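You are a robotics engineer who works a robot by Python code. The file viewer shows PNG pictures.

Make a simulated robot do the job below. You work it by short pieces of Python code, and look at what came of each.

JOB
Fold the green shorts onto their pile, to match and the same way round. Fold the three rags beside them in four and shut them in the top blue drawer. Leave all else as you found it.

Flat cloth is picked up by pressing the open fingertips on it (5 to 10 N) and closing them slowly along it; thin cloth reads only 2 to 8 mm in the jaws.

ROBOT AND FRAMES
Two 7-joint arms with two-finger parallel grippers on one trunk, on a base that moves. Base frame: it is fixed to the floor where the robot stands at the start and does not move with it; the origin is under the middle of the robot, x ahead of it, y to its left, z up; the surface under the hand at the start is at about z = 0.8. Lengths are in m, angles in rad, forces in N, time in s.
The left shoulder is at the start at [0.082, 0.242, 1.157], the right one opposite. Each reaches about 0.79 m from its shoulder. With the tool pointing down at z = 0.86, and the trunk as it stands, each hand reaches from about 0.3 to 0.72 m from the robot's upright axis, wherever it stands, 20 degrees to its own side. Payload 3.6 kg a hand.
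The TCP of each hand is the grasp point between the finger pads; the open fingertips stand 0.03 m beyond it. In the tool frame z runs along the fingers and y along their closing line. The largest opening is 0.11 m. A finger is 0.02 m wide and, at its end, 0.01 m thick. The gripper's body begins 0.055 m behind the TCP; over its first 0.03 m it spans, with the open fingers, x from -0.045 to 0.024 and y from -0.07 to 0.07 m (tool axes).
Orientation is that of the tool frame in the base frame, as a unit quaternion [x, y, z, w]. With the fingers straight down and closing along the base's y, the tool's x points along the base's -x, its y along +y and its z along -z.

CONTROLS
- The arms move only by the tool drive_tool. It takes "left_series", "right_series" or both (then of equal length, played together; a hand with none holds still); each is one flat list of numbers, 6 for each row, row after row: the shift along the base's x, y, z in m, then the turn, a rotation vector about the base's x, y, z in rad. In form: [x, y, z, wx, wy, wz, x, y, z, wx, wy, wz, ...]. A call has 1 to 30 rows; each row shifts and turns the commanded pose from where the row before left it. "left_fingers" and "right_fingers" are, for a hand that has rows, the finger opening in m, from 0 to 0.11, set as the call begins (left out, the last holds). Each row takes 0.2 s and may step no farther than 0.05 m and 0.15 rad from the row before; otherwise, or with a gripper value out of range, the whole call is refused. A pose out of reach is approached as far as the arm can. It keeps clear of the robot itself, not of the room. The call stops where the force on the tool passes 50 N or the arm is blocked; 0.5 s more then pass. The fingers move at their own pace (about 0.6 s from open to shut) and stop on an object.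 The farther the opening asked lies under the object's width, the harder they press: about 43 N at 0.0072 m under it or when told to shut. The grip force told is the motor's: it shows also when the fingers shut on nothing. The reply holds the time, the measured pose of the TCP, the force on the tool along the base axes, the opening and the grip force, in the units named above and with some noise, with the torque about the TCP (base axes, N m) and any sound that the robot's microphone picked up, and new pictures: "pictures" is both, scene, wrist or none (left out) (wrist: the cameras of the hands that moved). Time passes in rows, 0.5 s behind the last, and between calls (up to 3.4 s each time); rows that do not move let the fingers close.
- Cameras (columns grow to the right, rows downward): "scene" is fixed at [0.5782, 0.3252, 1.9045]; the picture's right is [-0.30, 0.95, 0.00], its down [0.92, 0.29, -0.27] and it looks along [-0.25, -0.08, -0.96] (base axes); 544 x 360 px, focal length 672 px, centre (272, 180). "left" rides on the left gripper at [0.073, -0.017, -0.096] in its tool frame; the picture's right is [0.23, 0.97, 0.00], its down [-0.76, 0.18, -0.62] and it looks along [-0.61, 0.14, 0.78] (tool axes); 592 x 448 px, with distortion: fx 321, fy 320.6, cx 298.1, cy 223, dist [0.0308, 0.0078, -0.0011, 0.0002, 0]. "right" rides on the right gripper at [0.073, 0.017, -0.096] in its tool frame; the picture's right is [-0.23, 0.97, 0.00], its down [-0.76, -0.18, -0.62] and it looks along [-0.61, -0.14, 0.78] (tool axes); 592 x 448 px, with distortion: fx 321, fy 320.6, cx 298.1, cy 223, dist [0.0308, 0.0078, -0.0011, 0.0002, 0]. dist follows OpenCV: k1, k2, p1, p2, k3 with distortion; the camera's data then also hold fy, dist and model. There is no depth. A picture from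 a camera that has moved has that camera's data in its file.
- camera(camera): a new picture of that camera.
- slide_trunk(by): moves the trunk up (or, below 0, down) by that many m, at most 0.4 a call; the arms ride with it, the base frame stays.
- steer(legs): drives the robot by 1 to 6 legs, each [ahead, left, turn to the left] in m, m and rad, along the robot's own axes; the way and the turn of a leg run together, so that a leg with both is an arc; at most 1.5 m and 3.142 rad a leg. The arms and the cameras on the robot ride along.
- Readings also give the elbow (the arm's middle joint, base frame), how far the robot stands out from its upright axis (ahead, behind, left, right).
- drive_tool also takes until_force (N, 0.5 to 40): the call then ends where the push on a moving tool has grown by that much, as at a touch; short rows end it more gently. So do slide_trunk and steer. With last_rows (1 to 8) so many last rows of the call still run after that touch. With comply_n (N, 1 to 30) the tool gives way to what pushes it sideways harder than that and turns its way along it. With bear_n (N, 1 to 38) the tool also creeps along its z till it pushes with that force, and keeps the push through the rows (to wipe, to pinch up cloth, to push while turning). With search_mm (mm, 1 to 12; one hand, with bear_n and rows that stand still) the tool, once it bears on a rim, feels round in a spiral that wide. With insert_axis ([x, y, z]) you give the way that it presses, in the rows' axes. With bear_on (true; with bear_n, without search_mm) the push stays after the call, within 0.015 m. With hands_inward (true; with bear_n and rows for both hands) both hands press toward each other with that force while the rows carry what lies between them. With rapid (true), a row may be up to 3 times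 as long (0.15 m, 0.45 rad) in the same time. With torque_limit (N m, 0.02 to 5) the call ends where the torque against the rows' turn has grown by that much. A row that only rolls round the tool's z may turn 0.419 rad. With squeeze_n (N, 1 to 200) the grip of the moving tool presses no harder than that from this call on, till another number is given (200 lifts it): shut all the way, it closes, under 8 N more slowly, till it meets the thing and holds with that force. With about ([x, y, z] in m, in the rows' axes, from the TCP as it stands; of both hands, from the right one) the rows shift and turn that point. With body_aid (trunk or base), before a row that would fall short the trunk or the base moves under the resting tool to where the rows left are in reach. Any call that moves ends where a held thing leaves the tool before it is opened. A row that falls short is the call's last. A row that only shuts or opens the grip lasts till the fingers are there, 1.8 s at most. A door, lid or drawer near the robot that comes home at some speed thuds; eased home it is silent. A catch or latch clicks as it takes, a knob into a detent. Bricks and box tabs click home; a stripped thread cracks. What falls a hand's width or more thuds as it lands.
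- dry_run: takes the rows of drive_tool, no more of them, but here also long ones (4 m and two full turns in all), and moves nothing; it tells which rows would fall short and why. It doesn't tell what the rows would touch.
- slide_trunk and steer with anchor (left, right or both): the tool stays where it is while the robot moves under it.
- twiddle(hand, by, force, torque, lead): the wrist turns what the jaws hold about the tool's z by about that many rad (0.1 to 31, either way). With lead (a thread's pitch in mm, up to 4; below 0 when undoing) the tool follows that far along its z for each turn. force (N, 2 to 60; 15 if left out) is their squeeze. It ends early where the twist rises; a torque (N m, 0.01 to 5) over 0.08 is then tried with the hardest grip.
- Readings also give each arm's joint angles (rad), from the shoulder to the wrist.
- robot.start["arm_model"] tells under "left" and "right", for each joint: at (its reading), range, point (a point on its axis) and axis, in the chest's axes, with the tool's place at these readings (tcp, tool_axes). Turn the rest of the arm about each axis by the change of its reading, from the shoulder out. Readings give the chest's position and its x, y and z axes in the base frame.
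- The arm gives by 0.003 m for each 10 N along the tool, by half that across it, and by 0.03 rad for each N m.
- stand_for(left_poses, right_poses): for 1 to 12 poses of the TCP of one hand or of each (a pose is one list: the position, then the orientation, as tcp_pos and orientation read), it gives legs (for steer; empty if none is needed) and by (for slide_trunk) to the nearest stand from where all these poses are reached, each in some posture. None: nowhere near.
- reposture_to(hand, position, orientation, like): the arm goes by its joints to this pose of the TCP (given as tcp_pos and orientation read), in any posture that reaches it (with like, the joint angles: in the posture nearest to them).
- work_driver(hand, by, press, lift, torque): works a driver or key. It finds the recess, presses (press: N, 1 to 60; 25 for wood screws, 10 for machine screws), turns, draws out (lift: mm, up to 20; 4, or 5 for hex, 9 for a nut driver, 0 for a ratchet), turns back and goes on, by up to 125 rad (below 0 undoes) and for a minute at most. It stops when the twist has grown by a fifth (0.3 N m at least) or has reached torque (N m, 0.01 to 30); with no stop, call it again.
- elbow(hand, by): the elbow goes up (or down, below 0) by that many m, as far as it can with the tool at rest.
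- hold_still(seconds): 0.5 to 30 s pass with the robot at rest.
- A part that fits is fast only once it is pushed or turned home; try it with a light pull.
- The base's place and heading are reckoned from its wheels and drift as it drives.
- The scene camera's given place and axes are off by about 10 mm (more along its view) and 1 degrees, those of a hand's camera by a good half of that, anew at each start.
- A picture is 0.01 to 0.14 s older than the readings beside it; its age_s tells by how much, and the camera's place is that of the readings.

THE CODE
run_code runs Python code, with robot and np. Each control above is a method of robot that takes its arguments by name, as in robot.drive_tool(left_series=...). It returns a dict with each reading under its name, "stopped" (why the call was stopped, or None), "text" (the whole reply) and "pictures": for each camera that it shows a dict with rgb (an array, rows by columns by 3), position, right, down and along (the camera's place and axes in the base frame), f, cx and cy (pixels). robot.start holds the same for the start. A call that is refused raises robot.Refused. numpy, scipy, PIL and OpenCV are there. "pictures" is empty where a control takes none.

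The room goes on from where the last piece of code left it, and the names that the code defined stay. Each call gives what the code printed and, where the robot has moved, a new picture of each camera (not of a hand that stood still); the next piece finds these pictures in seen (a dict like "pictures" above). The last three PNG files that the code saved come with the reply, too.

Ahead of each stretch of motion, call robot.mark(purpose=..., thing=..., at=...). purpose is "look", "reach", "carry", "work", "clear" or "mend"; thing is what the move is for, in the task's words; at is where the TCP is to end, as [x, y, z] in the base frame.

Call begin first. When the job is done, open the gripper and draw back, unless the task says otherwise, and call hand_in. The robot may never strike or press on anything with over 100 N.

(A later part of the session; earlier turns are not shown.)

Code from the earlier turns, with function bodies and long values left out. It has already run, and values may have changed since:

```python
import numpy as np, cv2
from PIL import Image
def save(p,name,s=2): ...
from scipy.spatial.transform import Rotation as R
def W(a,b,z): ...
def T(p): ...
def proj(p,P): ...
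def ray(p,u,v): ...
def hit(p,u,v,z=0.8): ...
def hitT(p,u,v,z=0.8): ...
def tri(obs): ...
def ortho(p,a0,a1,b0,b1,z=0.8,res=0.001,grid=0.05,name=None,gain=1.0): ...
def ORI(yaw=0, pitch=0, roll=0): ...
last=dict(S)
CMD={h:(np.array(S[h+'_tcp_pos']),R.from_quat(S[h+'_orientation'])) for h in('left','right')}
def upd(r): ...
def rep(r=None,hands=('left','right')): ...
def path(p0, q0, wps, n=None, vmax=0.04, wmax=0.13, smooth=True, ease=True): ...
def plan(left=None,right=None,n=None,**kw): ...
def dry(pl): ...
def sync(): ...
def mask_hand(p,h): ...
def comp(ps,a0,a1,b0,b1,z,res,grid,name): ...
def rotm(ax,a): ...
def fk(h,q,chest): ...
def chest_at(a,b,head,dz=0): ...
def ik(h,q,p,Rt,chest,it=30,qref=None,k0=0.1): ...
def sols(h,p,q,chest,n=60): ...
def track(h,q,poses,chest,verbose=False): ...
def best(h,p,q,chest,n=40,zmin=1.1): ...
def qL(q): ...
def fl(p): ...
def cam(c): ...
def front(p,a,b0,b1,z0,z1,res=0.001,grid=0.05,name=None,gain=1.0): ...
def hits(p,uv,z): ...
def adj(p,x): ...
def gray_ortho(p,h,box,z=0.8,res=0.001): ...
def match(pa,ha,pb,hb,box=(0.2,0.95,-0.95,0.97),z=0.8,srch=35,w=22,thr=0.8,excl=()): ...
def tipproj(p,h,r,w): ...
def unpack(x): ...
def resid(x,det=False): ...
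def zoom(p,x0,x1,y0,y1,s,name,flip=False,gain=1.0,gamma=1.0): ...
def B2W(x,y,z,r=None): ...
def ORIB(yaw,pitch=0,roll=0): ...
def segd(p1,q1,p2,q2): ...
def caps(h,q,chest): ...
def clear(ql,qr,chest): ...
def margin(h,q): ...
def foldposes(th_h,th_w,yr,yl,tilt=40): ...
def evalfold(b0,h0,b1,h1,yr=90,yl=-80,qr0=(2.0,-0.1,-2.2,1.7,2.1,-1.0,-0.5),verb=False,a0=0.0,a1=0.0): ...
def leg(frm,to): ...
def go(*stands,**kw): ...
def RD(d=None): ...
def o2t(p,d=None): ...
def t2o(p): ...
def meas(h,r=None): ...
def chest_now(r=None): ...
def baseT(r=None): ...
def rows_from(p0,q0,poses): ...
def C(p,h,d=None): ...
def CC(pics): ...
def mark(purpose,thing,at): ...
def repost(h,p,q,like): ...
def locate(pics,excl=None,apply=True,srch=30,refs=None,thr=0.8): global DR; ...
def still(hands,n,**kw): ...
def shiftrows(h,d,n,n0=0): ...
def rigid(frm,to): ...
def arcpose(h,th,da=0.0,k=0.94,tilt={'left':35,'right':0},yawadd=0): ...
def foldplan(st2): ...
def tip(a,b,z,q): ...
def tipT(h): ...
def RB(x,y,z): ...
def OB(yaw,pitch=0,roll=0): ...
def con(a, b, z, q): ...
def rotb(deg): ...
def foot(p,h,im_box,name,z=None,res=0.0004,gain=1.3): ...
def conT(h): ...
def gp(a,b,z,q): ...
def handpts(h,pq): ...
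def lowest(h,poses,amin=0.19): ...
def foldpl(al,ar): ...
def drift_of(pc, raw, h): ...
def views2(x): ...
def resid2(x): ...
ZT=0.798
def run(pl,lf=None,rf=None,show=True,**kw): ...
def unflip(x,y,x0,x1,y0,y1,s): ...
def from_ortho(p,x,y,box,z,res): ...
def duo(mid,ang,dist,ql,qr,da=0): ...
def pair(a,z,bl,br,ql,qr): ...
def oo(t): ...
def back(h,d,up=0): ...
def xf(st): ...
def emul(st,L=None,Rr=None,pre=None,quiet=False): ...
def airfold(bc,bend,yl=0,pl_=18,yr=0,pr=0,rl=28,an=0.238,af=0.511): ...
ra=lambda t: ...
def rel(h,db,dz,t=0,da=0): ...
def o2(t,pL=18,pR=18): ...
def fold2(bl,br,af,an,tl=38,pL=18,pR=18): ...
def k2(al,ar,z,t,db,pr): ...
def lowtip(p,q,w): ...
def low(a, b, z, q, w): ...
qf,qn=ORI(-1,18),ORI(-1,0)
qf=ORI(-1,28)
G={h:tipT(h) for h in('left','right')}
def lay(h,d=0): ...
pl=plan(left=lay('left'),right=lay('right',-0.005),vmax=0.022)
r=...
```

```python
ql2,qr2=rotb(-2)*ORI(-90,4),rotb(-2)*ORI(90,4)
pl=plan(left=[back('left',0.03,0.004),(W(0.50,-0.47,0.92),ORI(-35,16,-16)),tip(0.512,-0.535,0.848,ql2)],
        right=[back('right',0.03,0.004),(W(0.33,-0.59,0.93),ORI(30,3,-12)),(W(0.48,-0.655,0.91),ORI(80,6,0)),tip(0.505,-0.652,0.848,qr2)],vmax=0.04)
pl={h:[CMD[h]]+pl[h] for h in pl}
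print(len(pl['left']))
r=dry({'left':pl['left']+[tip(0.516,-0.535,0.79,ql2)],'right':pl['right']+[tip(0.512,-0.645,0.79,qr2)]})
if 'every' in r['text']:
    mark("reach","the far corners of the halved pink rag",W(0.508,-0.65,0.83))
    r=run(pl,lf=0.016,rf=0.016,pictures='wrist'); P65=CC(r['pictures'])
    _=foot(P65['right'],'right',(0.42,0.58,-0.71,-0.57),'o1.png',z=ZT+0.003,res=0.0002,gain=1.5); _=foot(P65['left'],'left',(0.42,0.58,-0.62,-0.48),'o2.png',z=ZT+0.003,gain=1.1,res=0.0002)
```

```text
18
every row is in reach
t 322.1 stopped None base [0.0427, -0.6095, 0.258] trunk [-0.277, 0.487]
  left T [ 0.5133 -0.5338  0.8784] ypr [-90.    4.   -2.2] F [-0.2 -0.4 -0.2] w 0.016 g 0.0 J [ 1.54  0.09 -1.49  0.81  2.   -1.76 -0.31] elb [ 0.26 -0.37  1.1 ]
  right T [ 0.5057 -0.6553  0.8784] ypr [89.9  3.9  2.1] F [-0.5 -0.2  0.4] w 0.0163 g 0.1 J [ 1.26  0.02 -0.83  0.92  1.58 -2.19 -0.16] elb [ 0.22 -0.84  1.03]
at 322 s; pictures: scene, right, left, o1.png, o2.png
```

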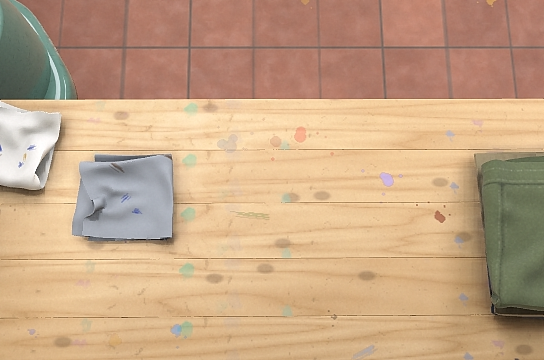

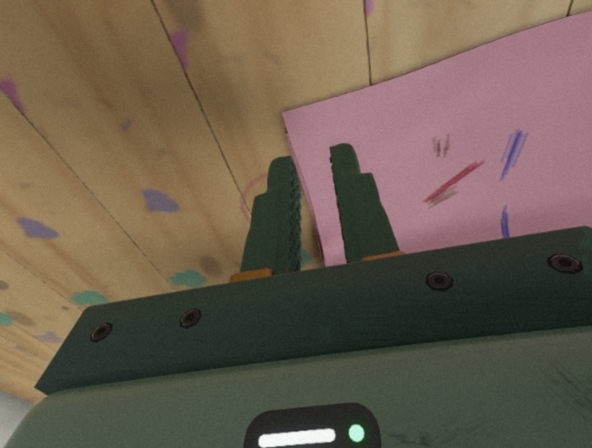

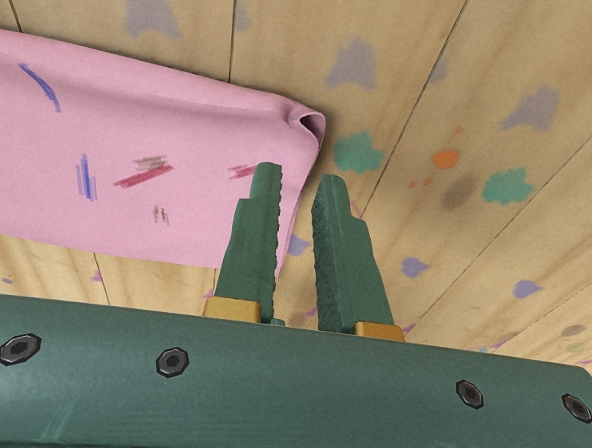

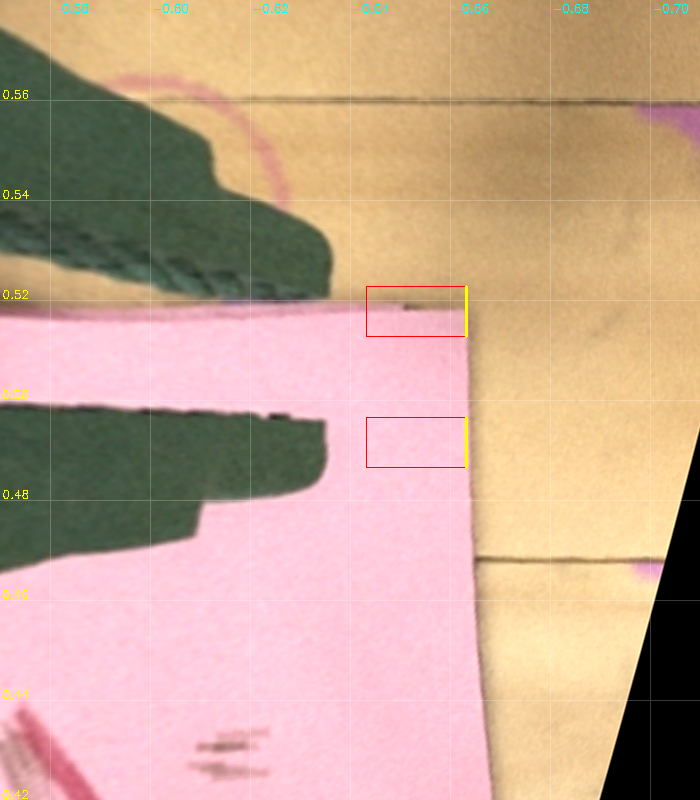

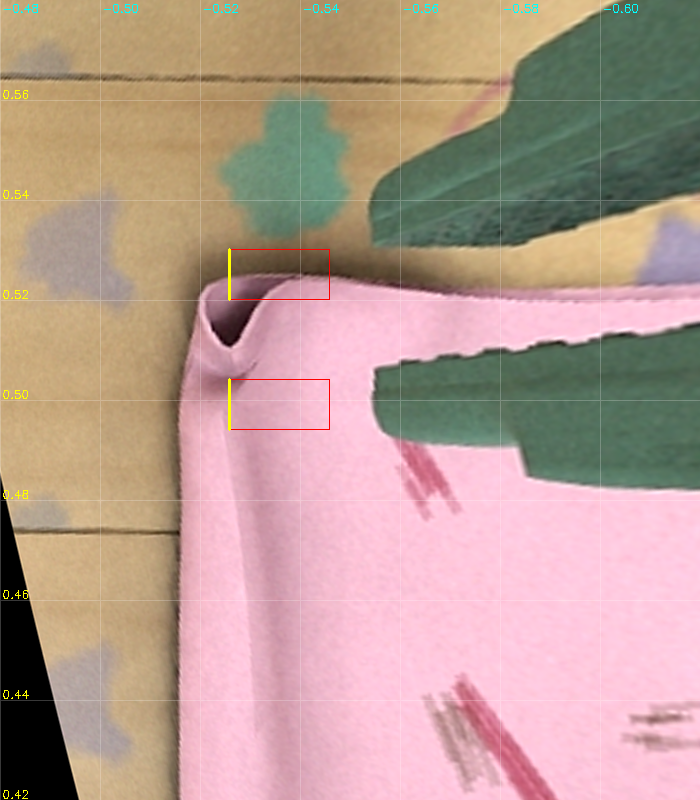

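```python
for pp in(3,5,8):
    ql2,qr2=rotb(-3)*ORI(-90,pp),rotb(-3)*ORI(90,pp)
    pl=plan(left=[tip(0.5125,-0.545,0.825,ql2),tip(0.5125,-0.545,0.806,ql2)],right=[tip(0.5065,-0.639,0.825,qr2),tip(0.5065,-0.639,0.806,qr2)],n=4)
    r=dry({'left':pl['left']+[tip(0.5125,-0.545,0.792,ql2),tip(0.385,-0.545,0.915,rotb(12)*ORI(-90,14)),tip(0.26,-0.545,0.815,rotb(38)*ORI(-90,17))],
           'right':pl['right']+[tip(0.5065,-0.639,0.792,qr2),tip(0.375,-0.639,0.915,rotb(12)*ORI(90,14)),tip(0.25,-0.639,0.815,rotb(38)*ORI(90,17))]})
    if 'every' in r['text']: break
print(pp)
if 'every' in r['text']:
    run(pl,lf=0.032,rf=0.032,show=False); m0={h:T(np.array(last[h+'_moment'])) for h in G}
    r=still(('left','right'),5,bear_n=7,insert_axis=[0,0,-1],pictures='wrist'); print(tipT('left'),tipT('right'),'out of reach' in r['text'])
    for h in G:
        m=T(np.array(last[h+'_moment']))-m0[h]; F=T(np.array(last[h+'_ft_force'])); print(h,'a offset',(-0.03*F[0]-m[1])/F[2],'b offset',(m[0]-0.03*F[1])/F[2])
    P66=CC(r['pictures'])
    a=foot(P66['right'],'right',(0.46,0.56,-0.69,-0.59),None,z=ZT+0.003,res=0.0002,gain=1.5); b=foot(P66['left'],'left',(0.46,0.56,-0.59,-0.49),None,z=ZT+0.003,gain=1.1,res=0.0002)
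    Image.fromarray(np.hstack([b[:500,:500],a[:500,:500]])).save('o1.png')
```

```text
every row is in reach
3
t 324.5 stopped None base [0.0426, -0.6094, 0.258] trunk [-0.277, 0.487]
  left T [ 0.5142 -0.543   0.8303] ypr [-90.    2.9  -2.8] F [-2.   1.4  7.8] w 0.0317 g 0.1 J [ 1.47 -0.04 -1.49  0.58  1.92 -1.68 -0.45] elb [ 0.25 -0.41  1.08]
  right T [ 0.5077 -0.6403  0.8306] ypr [89.7  3.   2.8] F [-0.8 -0.2  7.4] w 0.0325 g 0.2 J [ 1.26 -0.07 -0.86  0.69  1.43 -1.97 -0.35] elb [ 0.22 -0.81  1.03]
[ 0.51273348 -0.54449582  0.80037503] [ 0.50621101 -0.63869309  0.80067836] False
left a offset 0.010987331912434013 b offset 0.009878707385204055
right a offset -0.007757946112080513 b offset -0.007213266860338729
at 325 s; pictures: scene, right, left, o1.png
```

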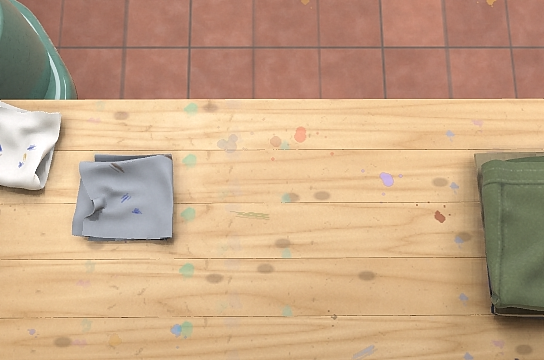

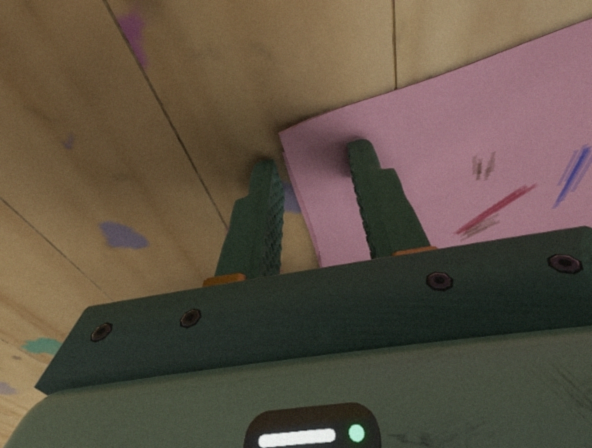

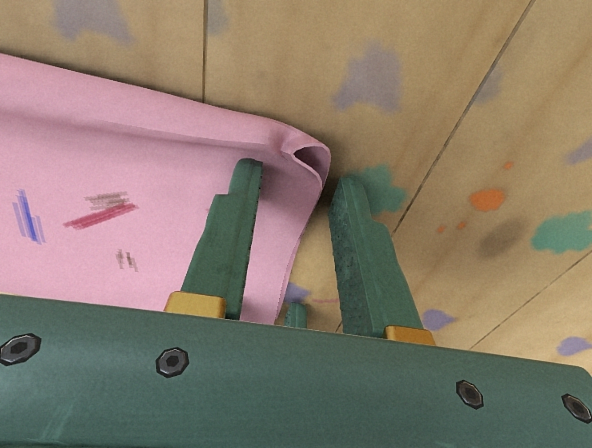

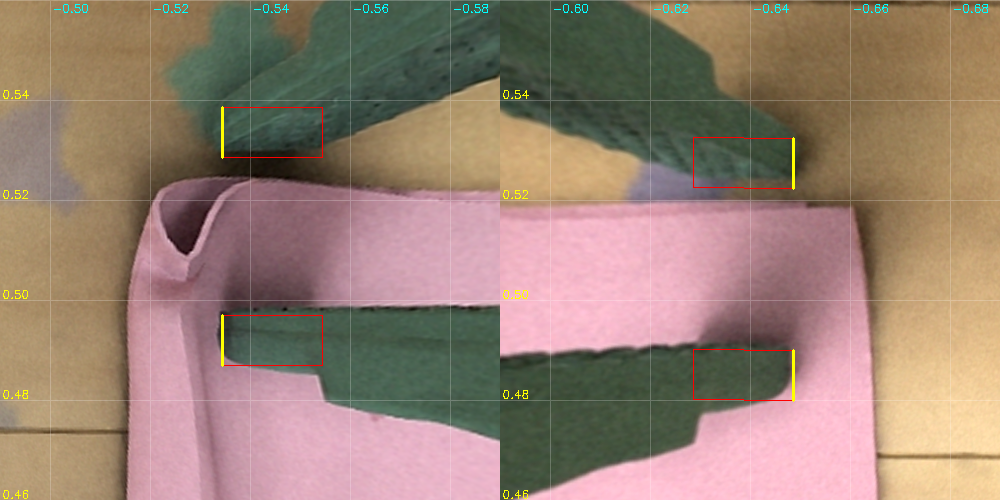

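```python
mark("work","pinch the far corners of the halved pink rag",CMD['right'][0])
def sweeprows(h,d,dl,n=3,n0=3):
    p,q=CMD[h]; t0=p+q.apply([0,0,0.03]); out=[]
    for i in range(n+n0):
        f=min(1,(i+1)/n); qq=R.from_rotvec(np.asarray(dl)*f)*q; out.append((t0+np.asarray(d)*f-qq.apply([0,0,0.03]),qq))
    return out
r=run({'left':sweeprows('left',W(-0.011,0,0),rotb(-0.3).as_rotvec(),2,4),'right':sweeprows('right',W(-0.011,0,0),rotb(-1.2).as_rotvec(),2,4)},lf=0.0,rf=0.0,bear_n=7,insert_axis=[0,0,-1],squeeze_n=35,pictures='wrist'); print(tipT('left'),tipT('right'))
zoom(r['pictures']['right'],200,440,60,260,4,'o1.png',gain=1.6); zoom(r['pictures']['left'],170,410,80,280,4,'o2.png',gain=1.1)
```

```text
t 325.9 stopped None base [0.0427, -0.6094, 0.258] trunk [-0.277, 0.487]
  left T [ 0.504  -0.5444  0.8311] ypr [-90.    3.   -3.3] F [ 1.5 -1.9  7.4] w 0.0034 g 40.6 J [ 1.46  0.02 -1.49  0.71  1.93 -1.7  -0.37] elb [ 0.25 -0.39  1.08]
  right T [ 0.4974 -0.6392  0.831 ] ypr [90.   3.1  3.7] F [1.6 1.6 7.1] w 0.0017 g 42.2 J [ 1.23 -0.04 -0.86  0.78  1.47 -2.04 -0.28] elb [ 0.21 -0.81  1.02]
[ 0.50230054 -0.54597035  0.80119182] [ 0.49548646 -0.63760686  0.80110568]
at 326 s; pictures: scene, right, left, o1.png, o2.png
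```

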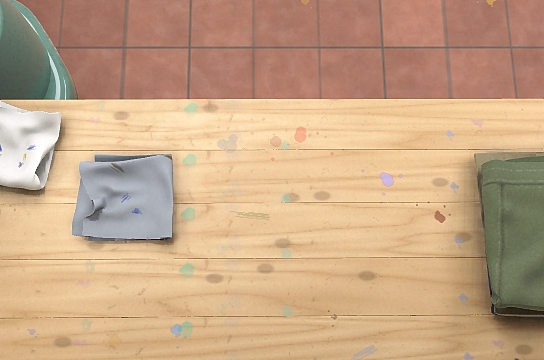

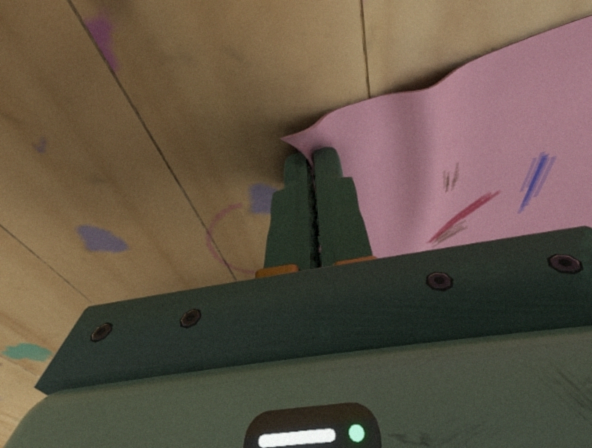

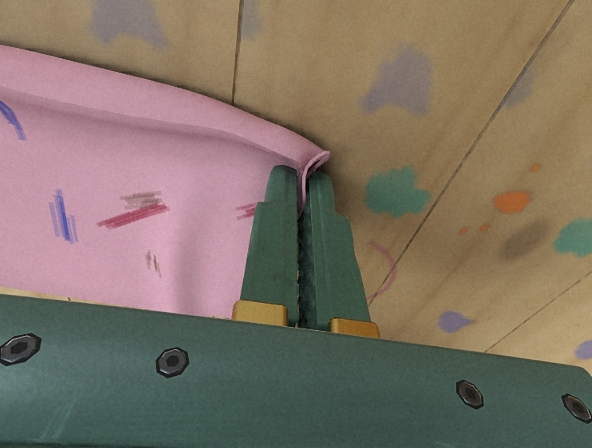

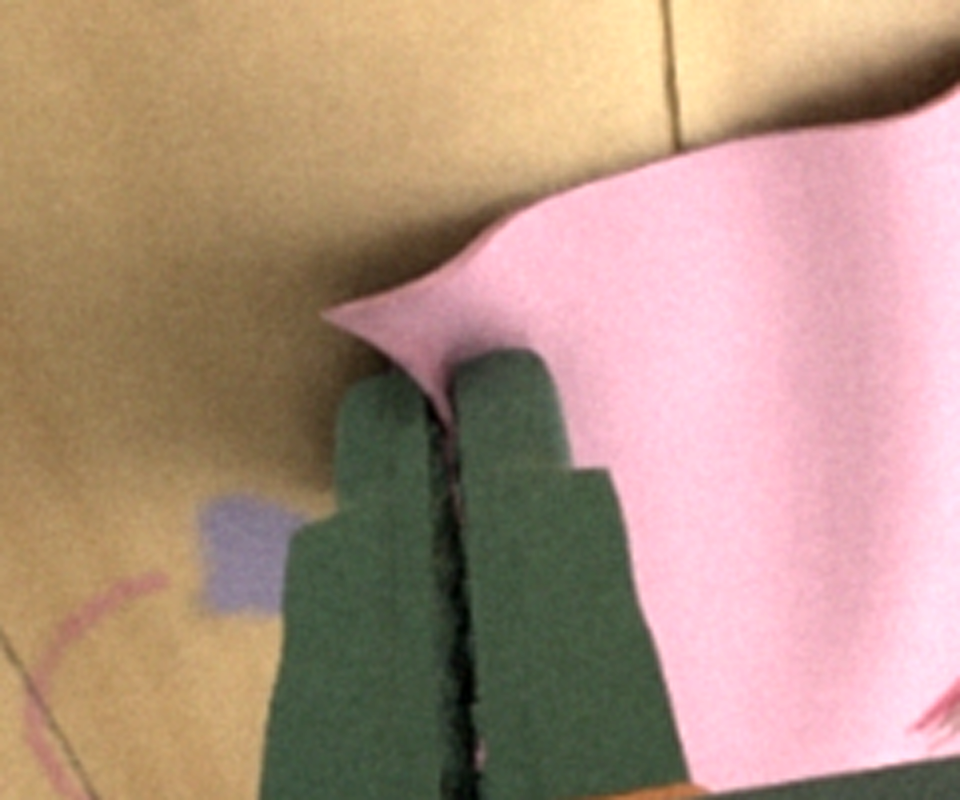

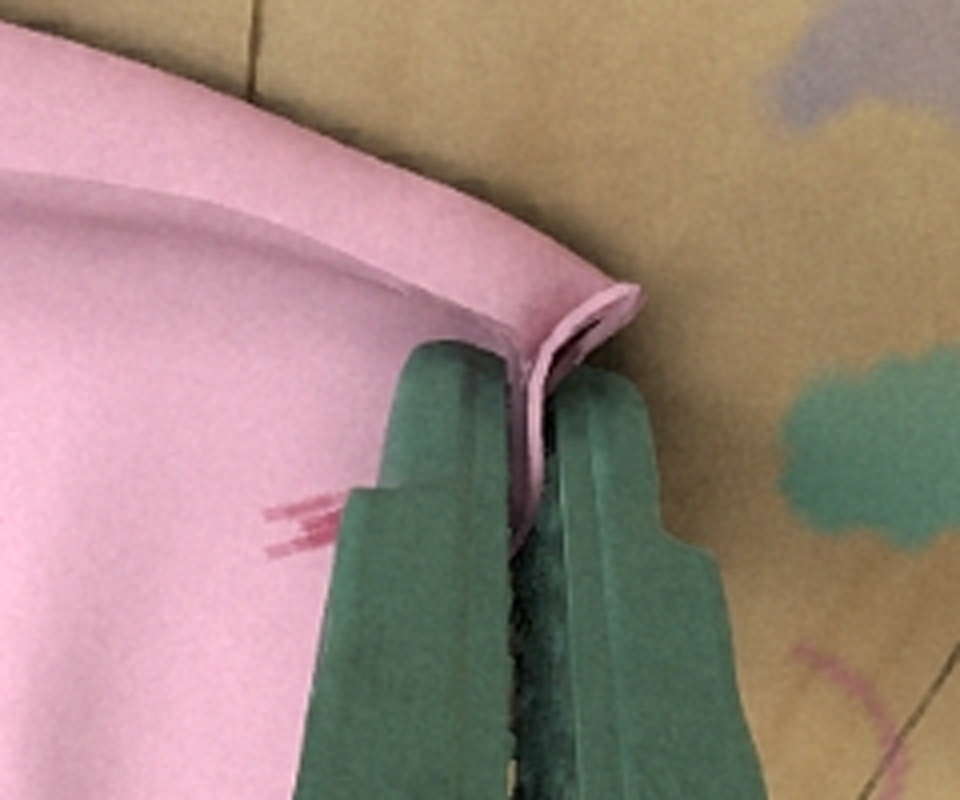

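```python
GL,GR=tipT('left'),tipT('right')
mark("work","fold the pink rag in four",W(0.25,-0.64,0.835))
pl=plan(left=[tip(GL[0]-0.006,GL[1],0.826,rotb(-3)*ORI(-90,8))],right=[tip(GR[0]-0.002,GR[1],0.826,rotb(-3)*ORI(90,3))],n=3)
r=run(pl,pictures='wrist'); P67=CC(r['pictures'])
zoom(r['pictures']['right'],180,480,40,280,3.5,'o1.png',gain=1.6); zoom(r['pictures']['left'],170,410,80,330,3.5,'o2.png',gain=1.1)
```

```text
t 326.9 stopped None base [0.0426, -0.6095, 0.258] trunk [-0.277, 0.487]
  left T [ 0.4967 -0.5404  0.8527] ypr [-89.2   8.   -3. ] F [ 0.2 -1.6 -0.3] w 0.0027 g 38.0 J [ 1.47  0.14 -1.46  0.92  1.96 -1.69 -0.3 ] elb [ 0.25 -0.35  1.08]
  right T [ 0.4951 -0.6395  0.8524] ypr [89.9  2.6  3.5] F [-0.2  2.4 -0.2] w 0.0017 g 42.1 J [ 1.24 -0.02 -0.85  0.87  1.52 -2.14 -0.18] elb [ 0.21 -0.82  1.02]
at 327 s; pictures: scene, right, left, o1.png, o2.png
```

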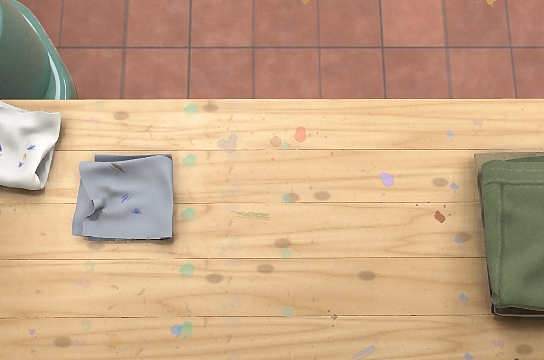

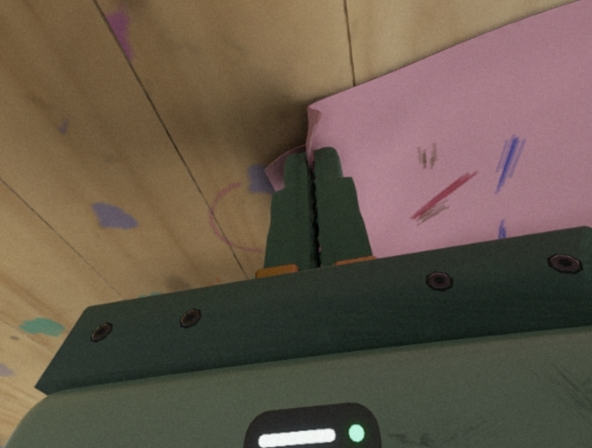

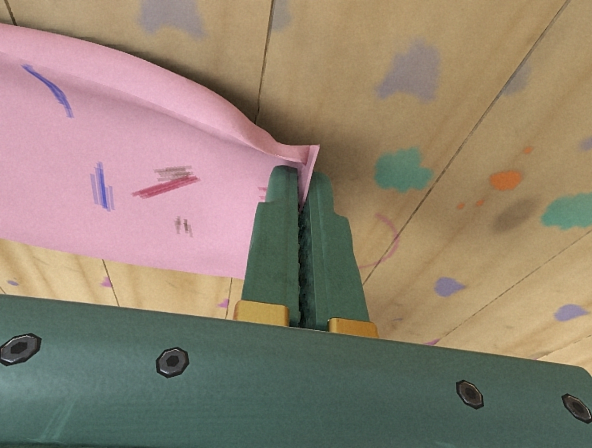

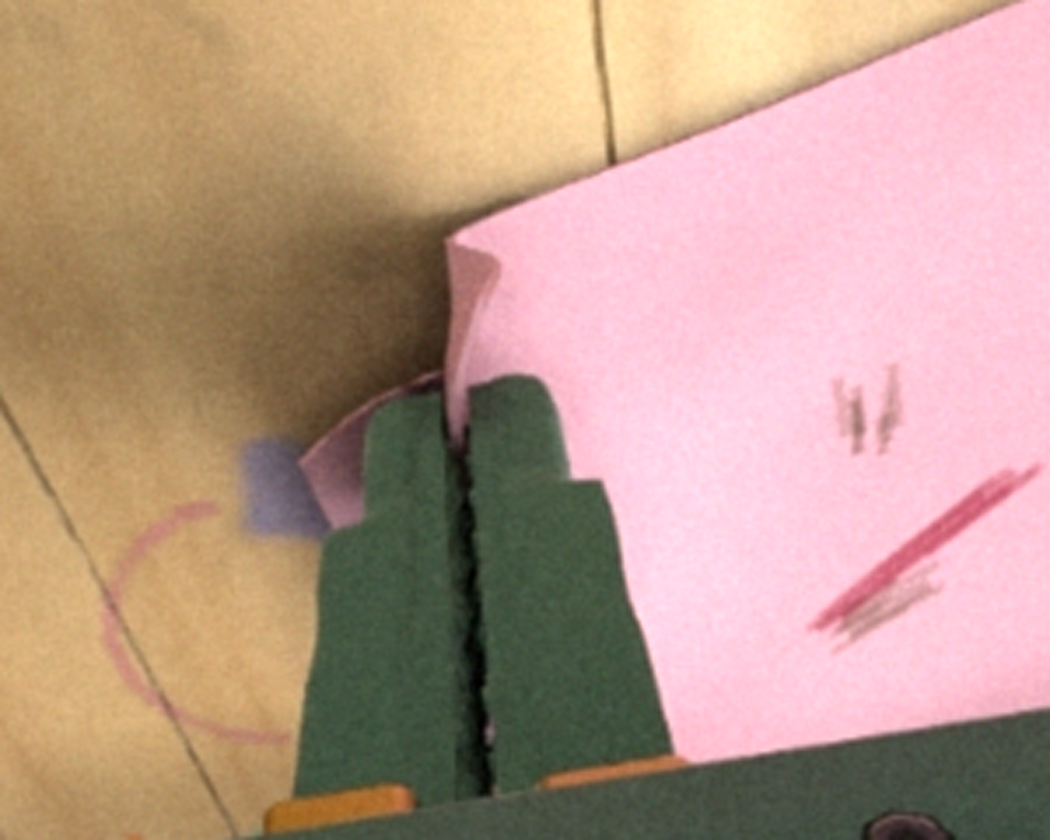

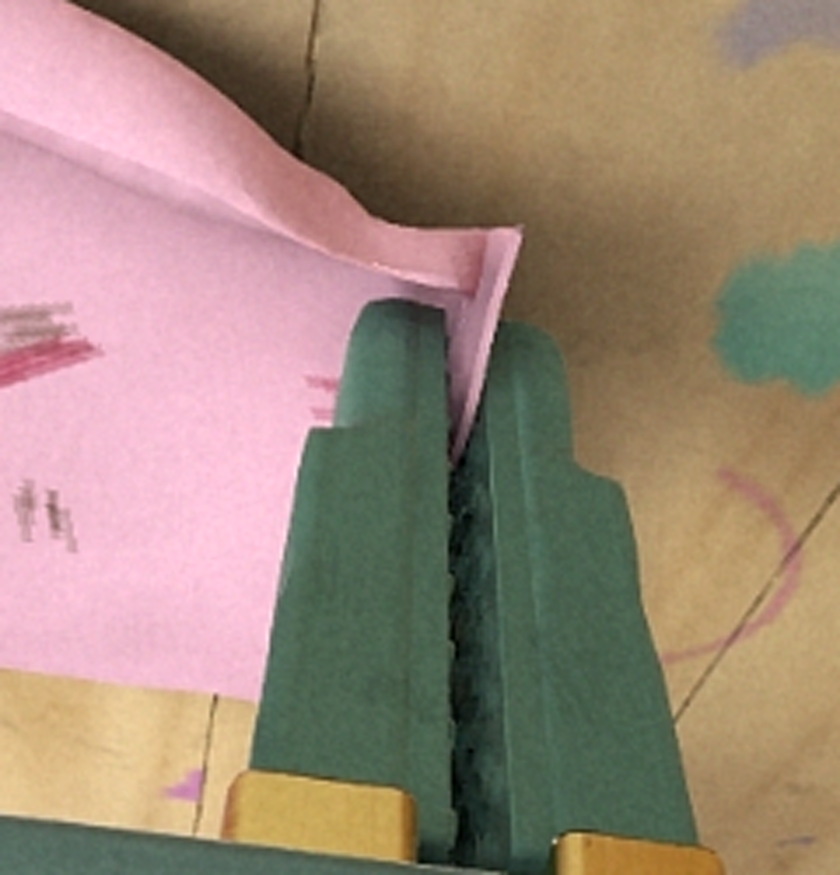

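```python
print(hitT(P67['right'],266,172.3,ZT+0.002),hitT(P67['right'],266,172.3,ZT+0.012))
mark("mend","the lower layer's corner of the pink rag",W(0.50,-0.625,0.83))
qr3=rotb(-2.5)*ORI(90,6)
pl=plan(left=[tip(0.499,GL[1],0.823,rotb(-3)*ORI(-90,16))],right=[tip(0.503,-0.628,0.826,qr3)],n=3)
r=dry({'left':pl['left']+[pl['left'][-1]],'right':pl['right']+[tip(0.503,-0.618,0.795,qr3)]})
if 'every' in r['text']:
    r=run(pl,rf=0.044,pictures='wrist'); P68=CC(r['pictures'])
    zoom(r['pictures']['right'],180,480,40,280,3.5,'o1.png',gain=1.6); _=foot(P68['right'],'right',(0.44,0.56,-0.69,-0.56),'o2.png',z=ZT+0.004,res=0.0002,gain=1.5)
```

```text
[ 0.521  -0.6294  0.8   ] [ 0.519  -0.6352  0.81  ]
every row is in reach
t 328.1 stopped None base [0.0427, -0.6095, 0.258] trunk [-0.277, 0.487]
  left T [ 0.5018 -0.5383  0.852 ] ypr [-89.4  15.6  -3.3] F [-0.3 -0.1  0.1] w 0.0027 g 37.6 J [ 1.43  0.19 -1.38  0.92  1.98 -1.62 -0.41] elb [ 0.25 -0.34  1.07]
  right T [ 0.5044 -0.6326  0.8555] ypr [89.6  6.3  2.3] F [-0.4  0.2 -0.3] w 0.0443 g 0.0 J [ 1.24 -0.03 -0.82  0.84  1.5  -2.06 -0.24] elb [ 0.22 -0.82  1.03]
at 328 s; pictures: scene, right, left, o1.png, o2.png
```

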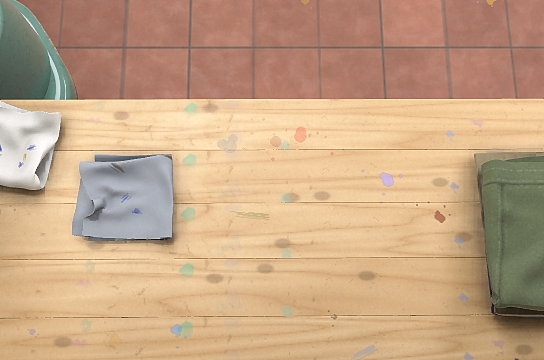

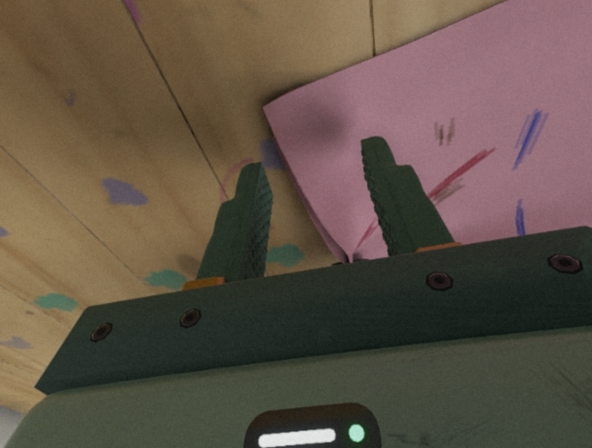

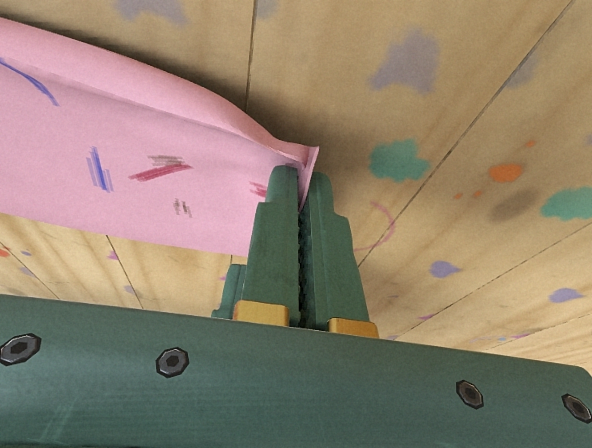

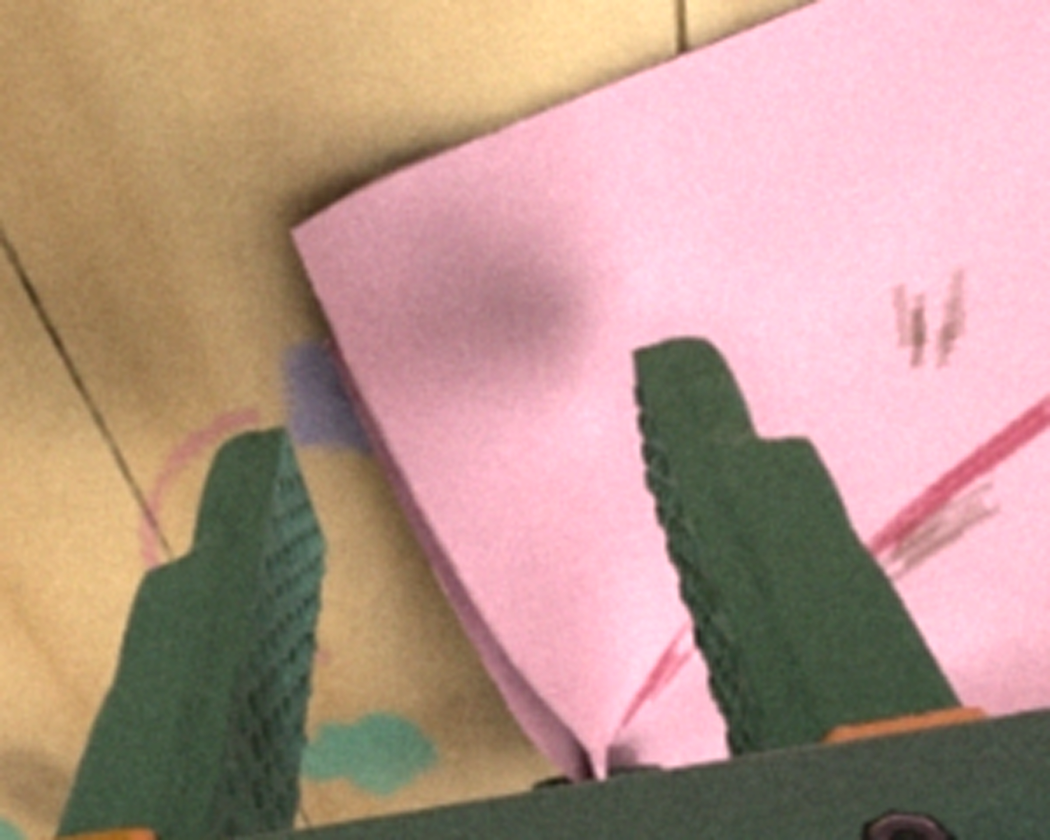

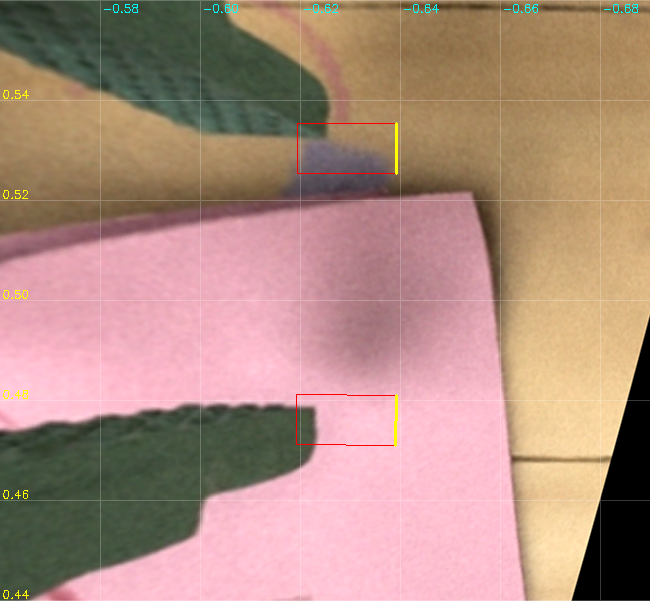

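```python
qr3=rotb(-2.5)*ORI(90,5)
pl=plan(right=[tip(0.5025,-0.619,0.818,qr3),tip(0.502,-0.6185,0.804,qr3)],n=3)
run(pl,show=False)
r=still(('right',),4,bear_n=6,insert_axis=[0,0,-1],pictures='wrist'); print(tipT('right'),'out of reach' in r['text'])
zoom(r['pictures']['right'],180,480,40,280,3.5,'o1.png',gain=1.6)
```

```text
t 330.4 stopped None base [0.0427, -0.6095, 0.258] trunk [-0.277, 0.487]
  right T [ 0.5032 -0.6204  0.8304] ypr [89.7  5.   2.5] F [-0.4 -0.1  6.5] w 0.0443 g 0.0 J [ 1.25 -0.09 -0.85  0.72  1.42 -1.95 -0.32] elb [ 0.21 -0.8   1.03]
[ 0.50189193 -0.61771197  0.80054419] False
at 330 s; pictures: scene, right, o1.png
```

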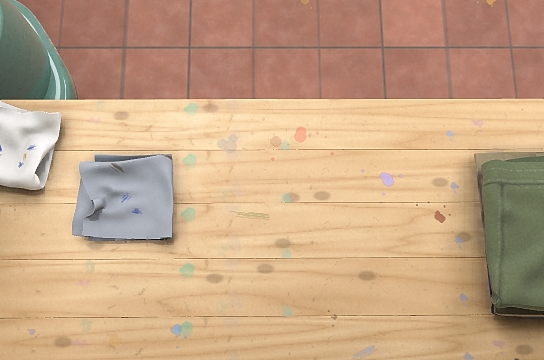

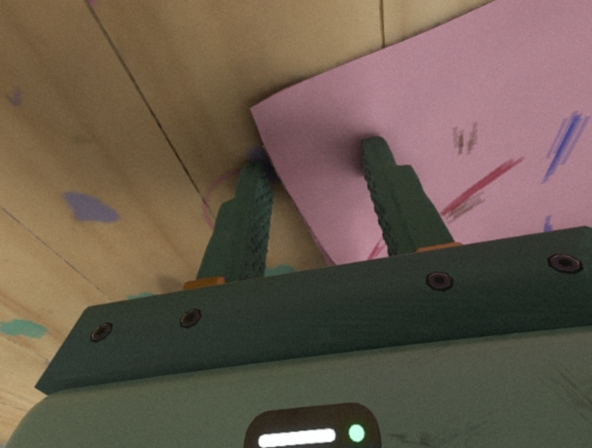

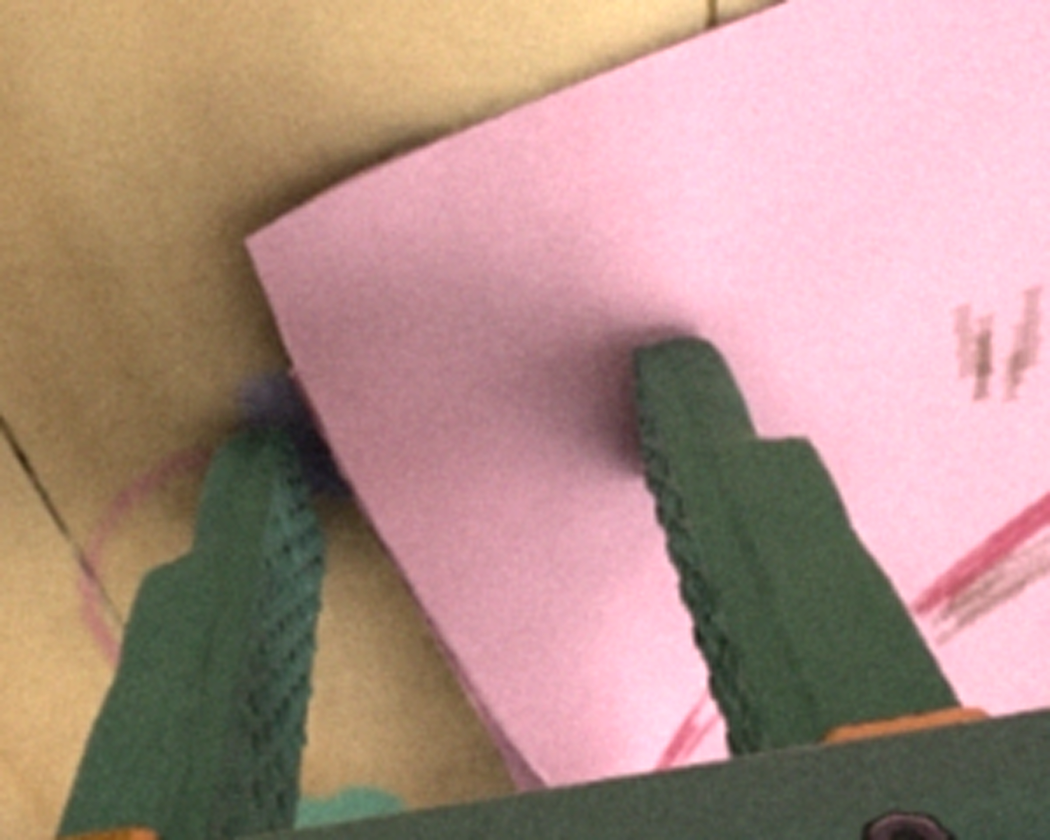

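```python
r=run({'right':sweeprows('right',W(-0.008,0,0),[0,0,0],4,2)},rf=0.0,bear_n=6,insert_axis=[0,0,-1],squeeze_n=35,pictures='wrist'); print(tipT('right'))
zoom(r['pictures']['right'],180,480,40,280,3.5,'o1.png',gain=1.6)
```

```text
t 331.7 stopped None base [0.0427, -0.6095, 0.258] trunk [-0.277, 0.487]
  right T [ 0.4962 -0.6203  0.8317] ypr [89.9  5.   2.3] F [1.3 0.1 8.3] w 0.0044 g 28.5 J [ 1.22 -0.07 -0.85  0.79  1.44 -1.99 -0.27] elb [ 0.21 -0.81  1.02]
[ 0.49496324 -0.61768554  0.80183971]
at 332 s; pictures: scene, right, o1.png
```

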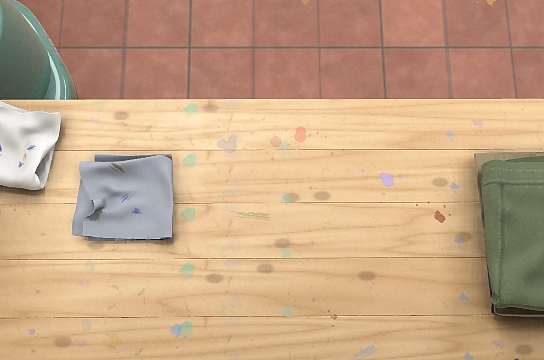

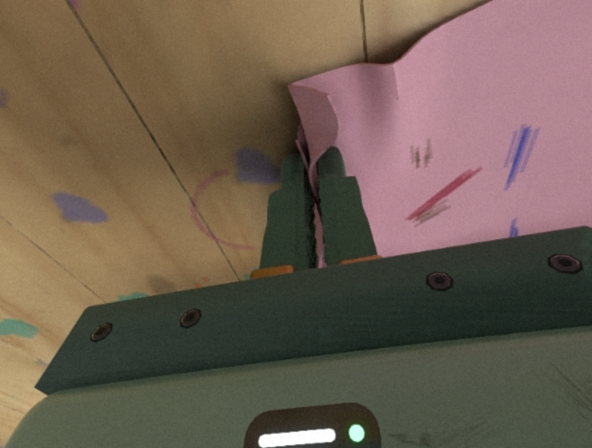

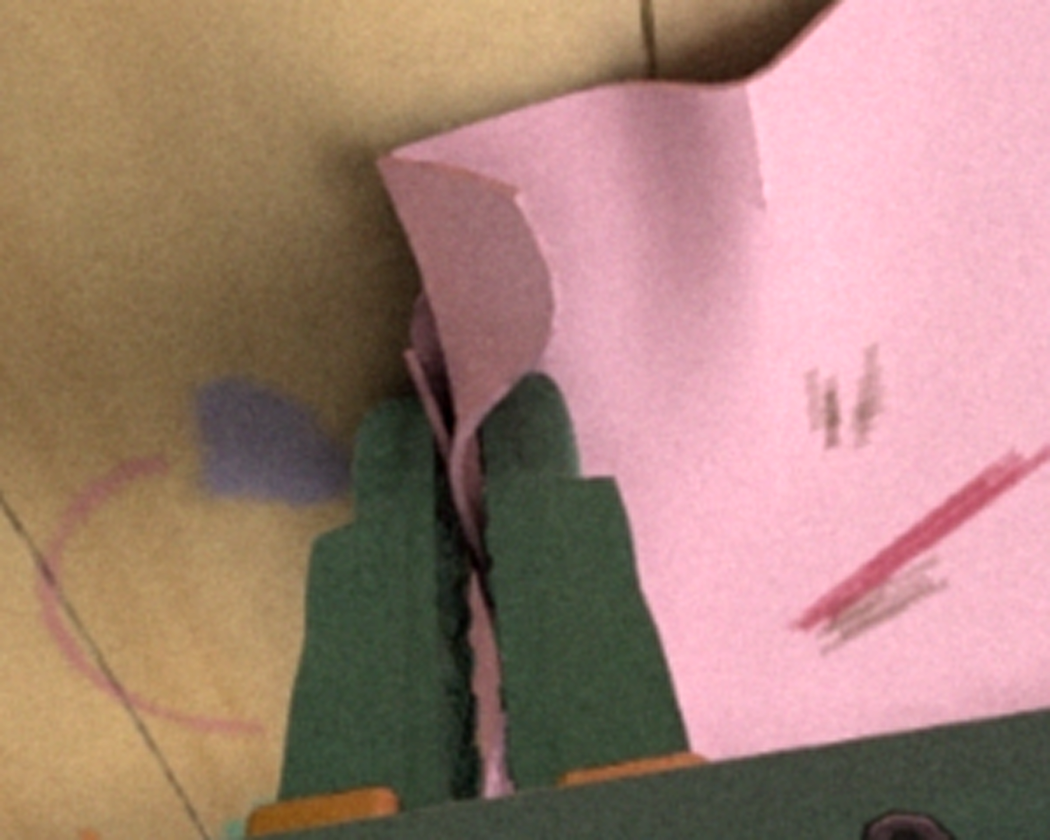

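```python
def k2(al,ar,z,t,br,pl_,pr,dzl=0): return tip(al,-0.5455,z+dzl,rotb(t)*ORI(-90,pl_)),tip(ar,br,z-0.002,rotb(t)*ORI(90,pr))
ks=[k2(0.480,0.470,0.832,-2,-0.623,16,10,0.002),k2(0.380,0.370,0.921,12,-0.626,16,16),k2(0.308,0.299,0.862,30,-0.626,17,17)]
ks2=[k2(0.272,0.263,0.828,38,-0.626,17,17),k2(0.254,0.245,0.8185,40,-0.626,17,17)]
pl=plan(left=[k[0] for k in ks],right=[k[1] for k in ks],vmax=0.024)
r=dry({'left':pl['left']+[k[0] for k in ks2],'right':pl['right']+[k[1] for k in ks2]})
if 'every' in r['text']:
    mark("work","fold the pink rag in four",ks2[-1][1][0])
    r=run(pl,pictures='wrist'); P69=CC(r['pictures'])
    a=ortho(P69['left'],0.18,0.46,-0.70,-0.48,z=ZT+0.003,res=0.0004,grid=0.02,gain=1.1); b=ortho(P69['right'],0.18,0.46,-0.70,-0.48,z=ZT+0.003,res=0.0004,grid=0.02,gain=1.4)
    Image.fromarray(np.hstack([a,b])).save('o1.png')
```

```text
right hand would fall short: row 16 (row 16: the arm would meet the robot's body; short by 0.02 m and 0.035 rad; the last pose is in reach with the trunk moved by 0.05 m; with body_aid the robot looks for a place from which the rows are in reach)
at 332 s; pictures: scene
```

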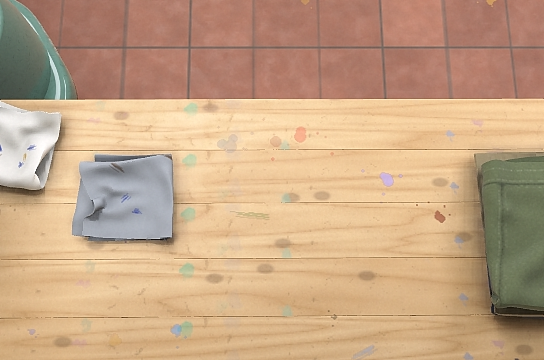

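```python
ks=[k2(0.480,0.470,0.832,-2,-0.623,16,10,0.002),k2(0.380,0.370,0.921,12,-0.626,16,18),k2(0.308,0.299,0.862,28,-0.626,17,22)]
ks2=[k2(0.272,0.263,0.828,34,-0.626,17,23),k2(0.254,0.245,0.8195,35,-0.626,17,23)]
ks3=[k2(0.238,0.229,0.819,26,-0.626,17,23),k2(0.220,0.211,0.819,16,-0.626,17,23)]
pl=plan(left=[k[0] for k in ks],right=[k[1] for k in ks],vmax=0.024)
r=dry({'left':pl['left']+[k[0] for k in ks2+ks3],'right':pl['right']+[k[1] for k in ks2+ks3]})
if 'every' in r['text']:
    mark("work","fold the pink rag in four",ks2[-1][1][0])
    r=run(pl,pictures='wrist'); P69=CC(r['pictures'])
    a=ortho(P69['left'],0.18,0.46,-0.70,-0.48,z=ZT+0.003,res=0.0004,grid=0.02,gain=1.1); b=ortho(P69['right'],0.18,0.46,-0.70,-0.48,z=ZT+0.003,res=0.0004,grid=0.02,gain=1.4)
    Image.fromarray(np.hstack([a,b])).save('o1.png')
```

```text
every row is in reach
t 335.0 stopped None base [0.0427, -0.6094, 0.258] trunk [-0.277, 0.487]
  left T [ 0.2914 -0.5399  0.8881] ypr [-98.6  16.   29.1] F [ -3.1 -13.4   2.3] w 0.0027 g 37.7 J [ 1.33  0.63 -1.62  2.36  1.1  -1.62  0.6 ] elb [ 0.2  -0.21  1.05]
  right T [ 0.285  -0.6337  0.8806] ypr [100.7  19.5 -29.6] F [ 2.7 14.4 -2. ] w 0.0027 g 42.0 J [ 0.58  0.42 -0.92  2.35  1.05 -1.98  0.18] elb [ 0.06 -0.95  0.9 ]
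at 335 s; pictures: scene, right, left, o1.png
```

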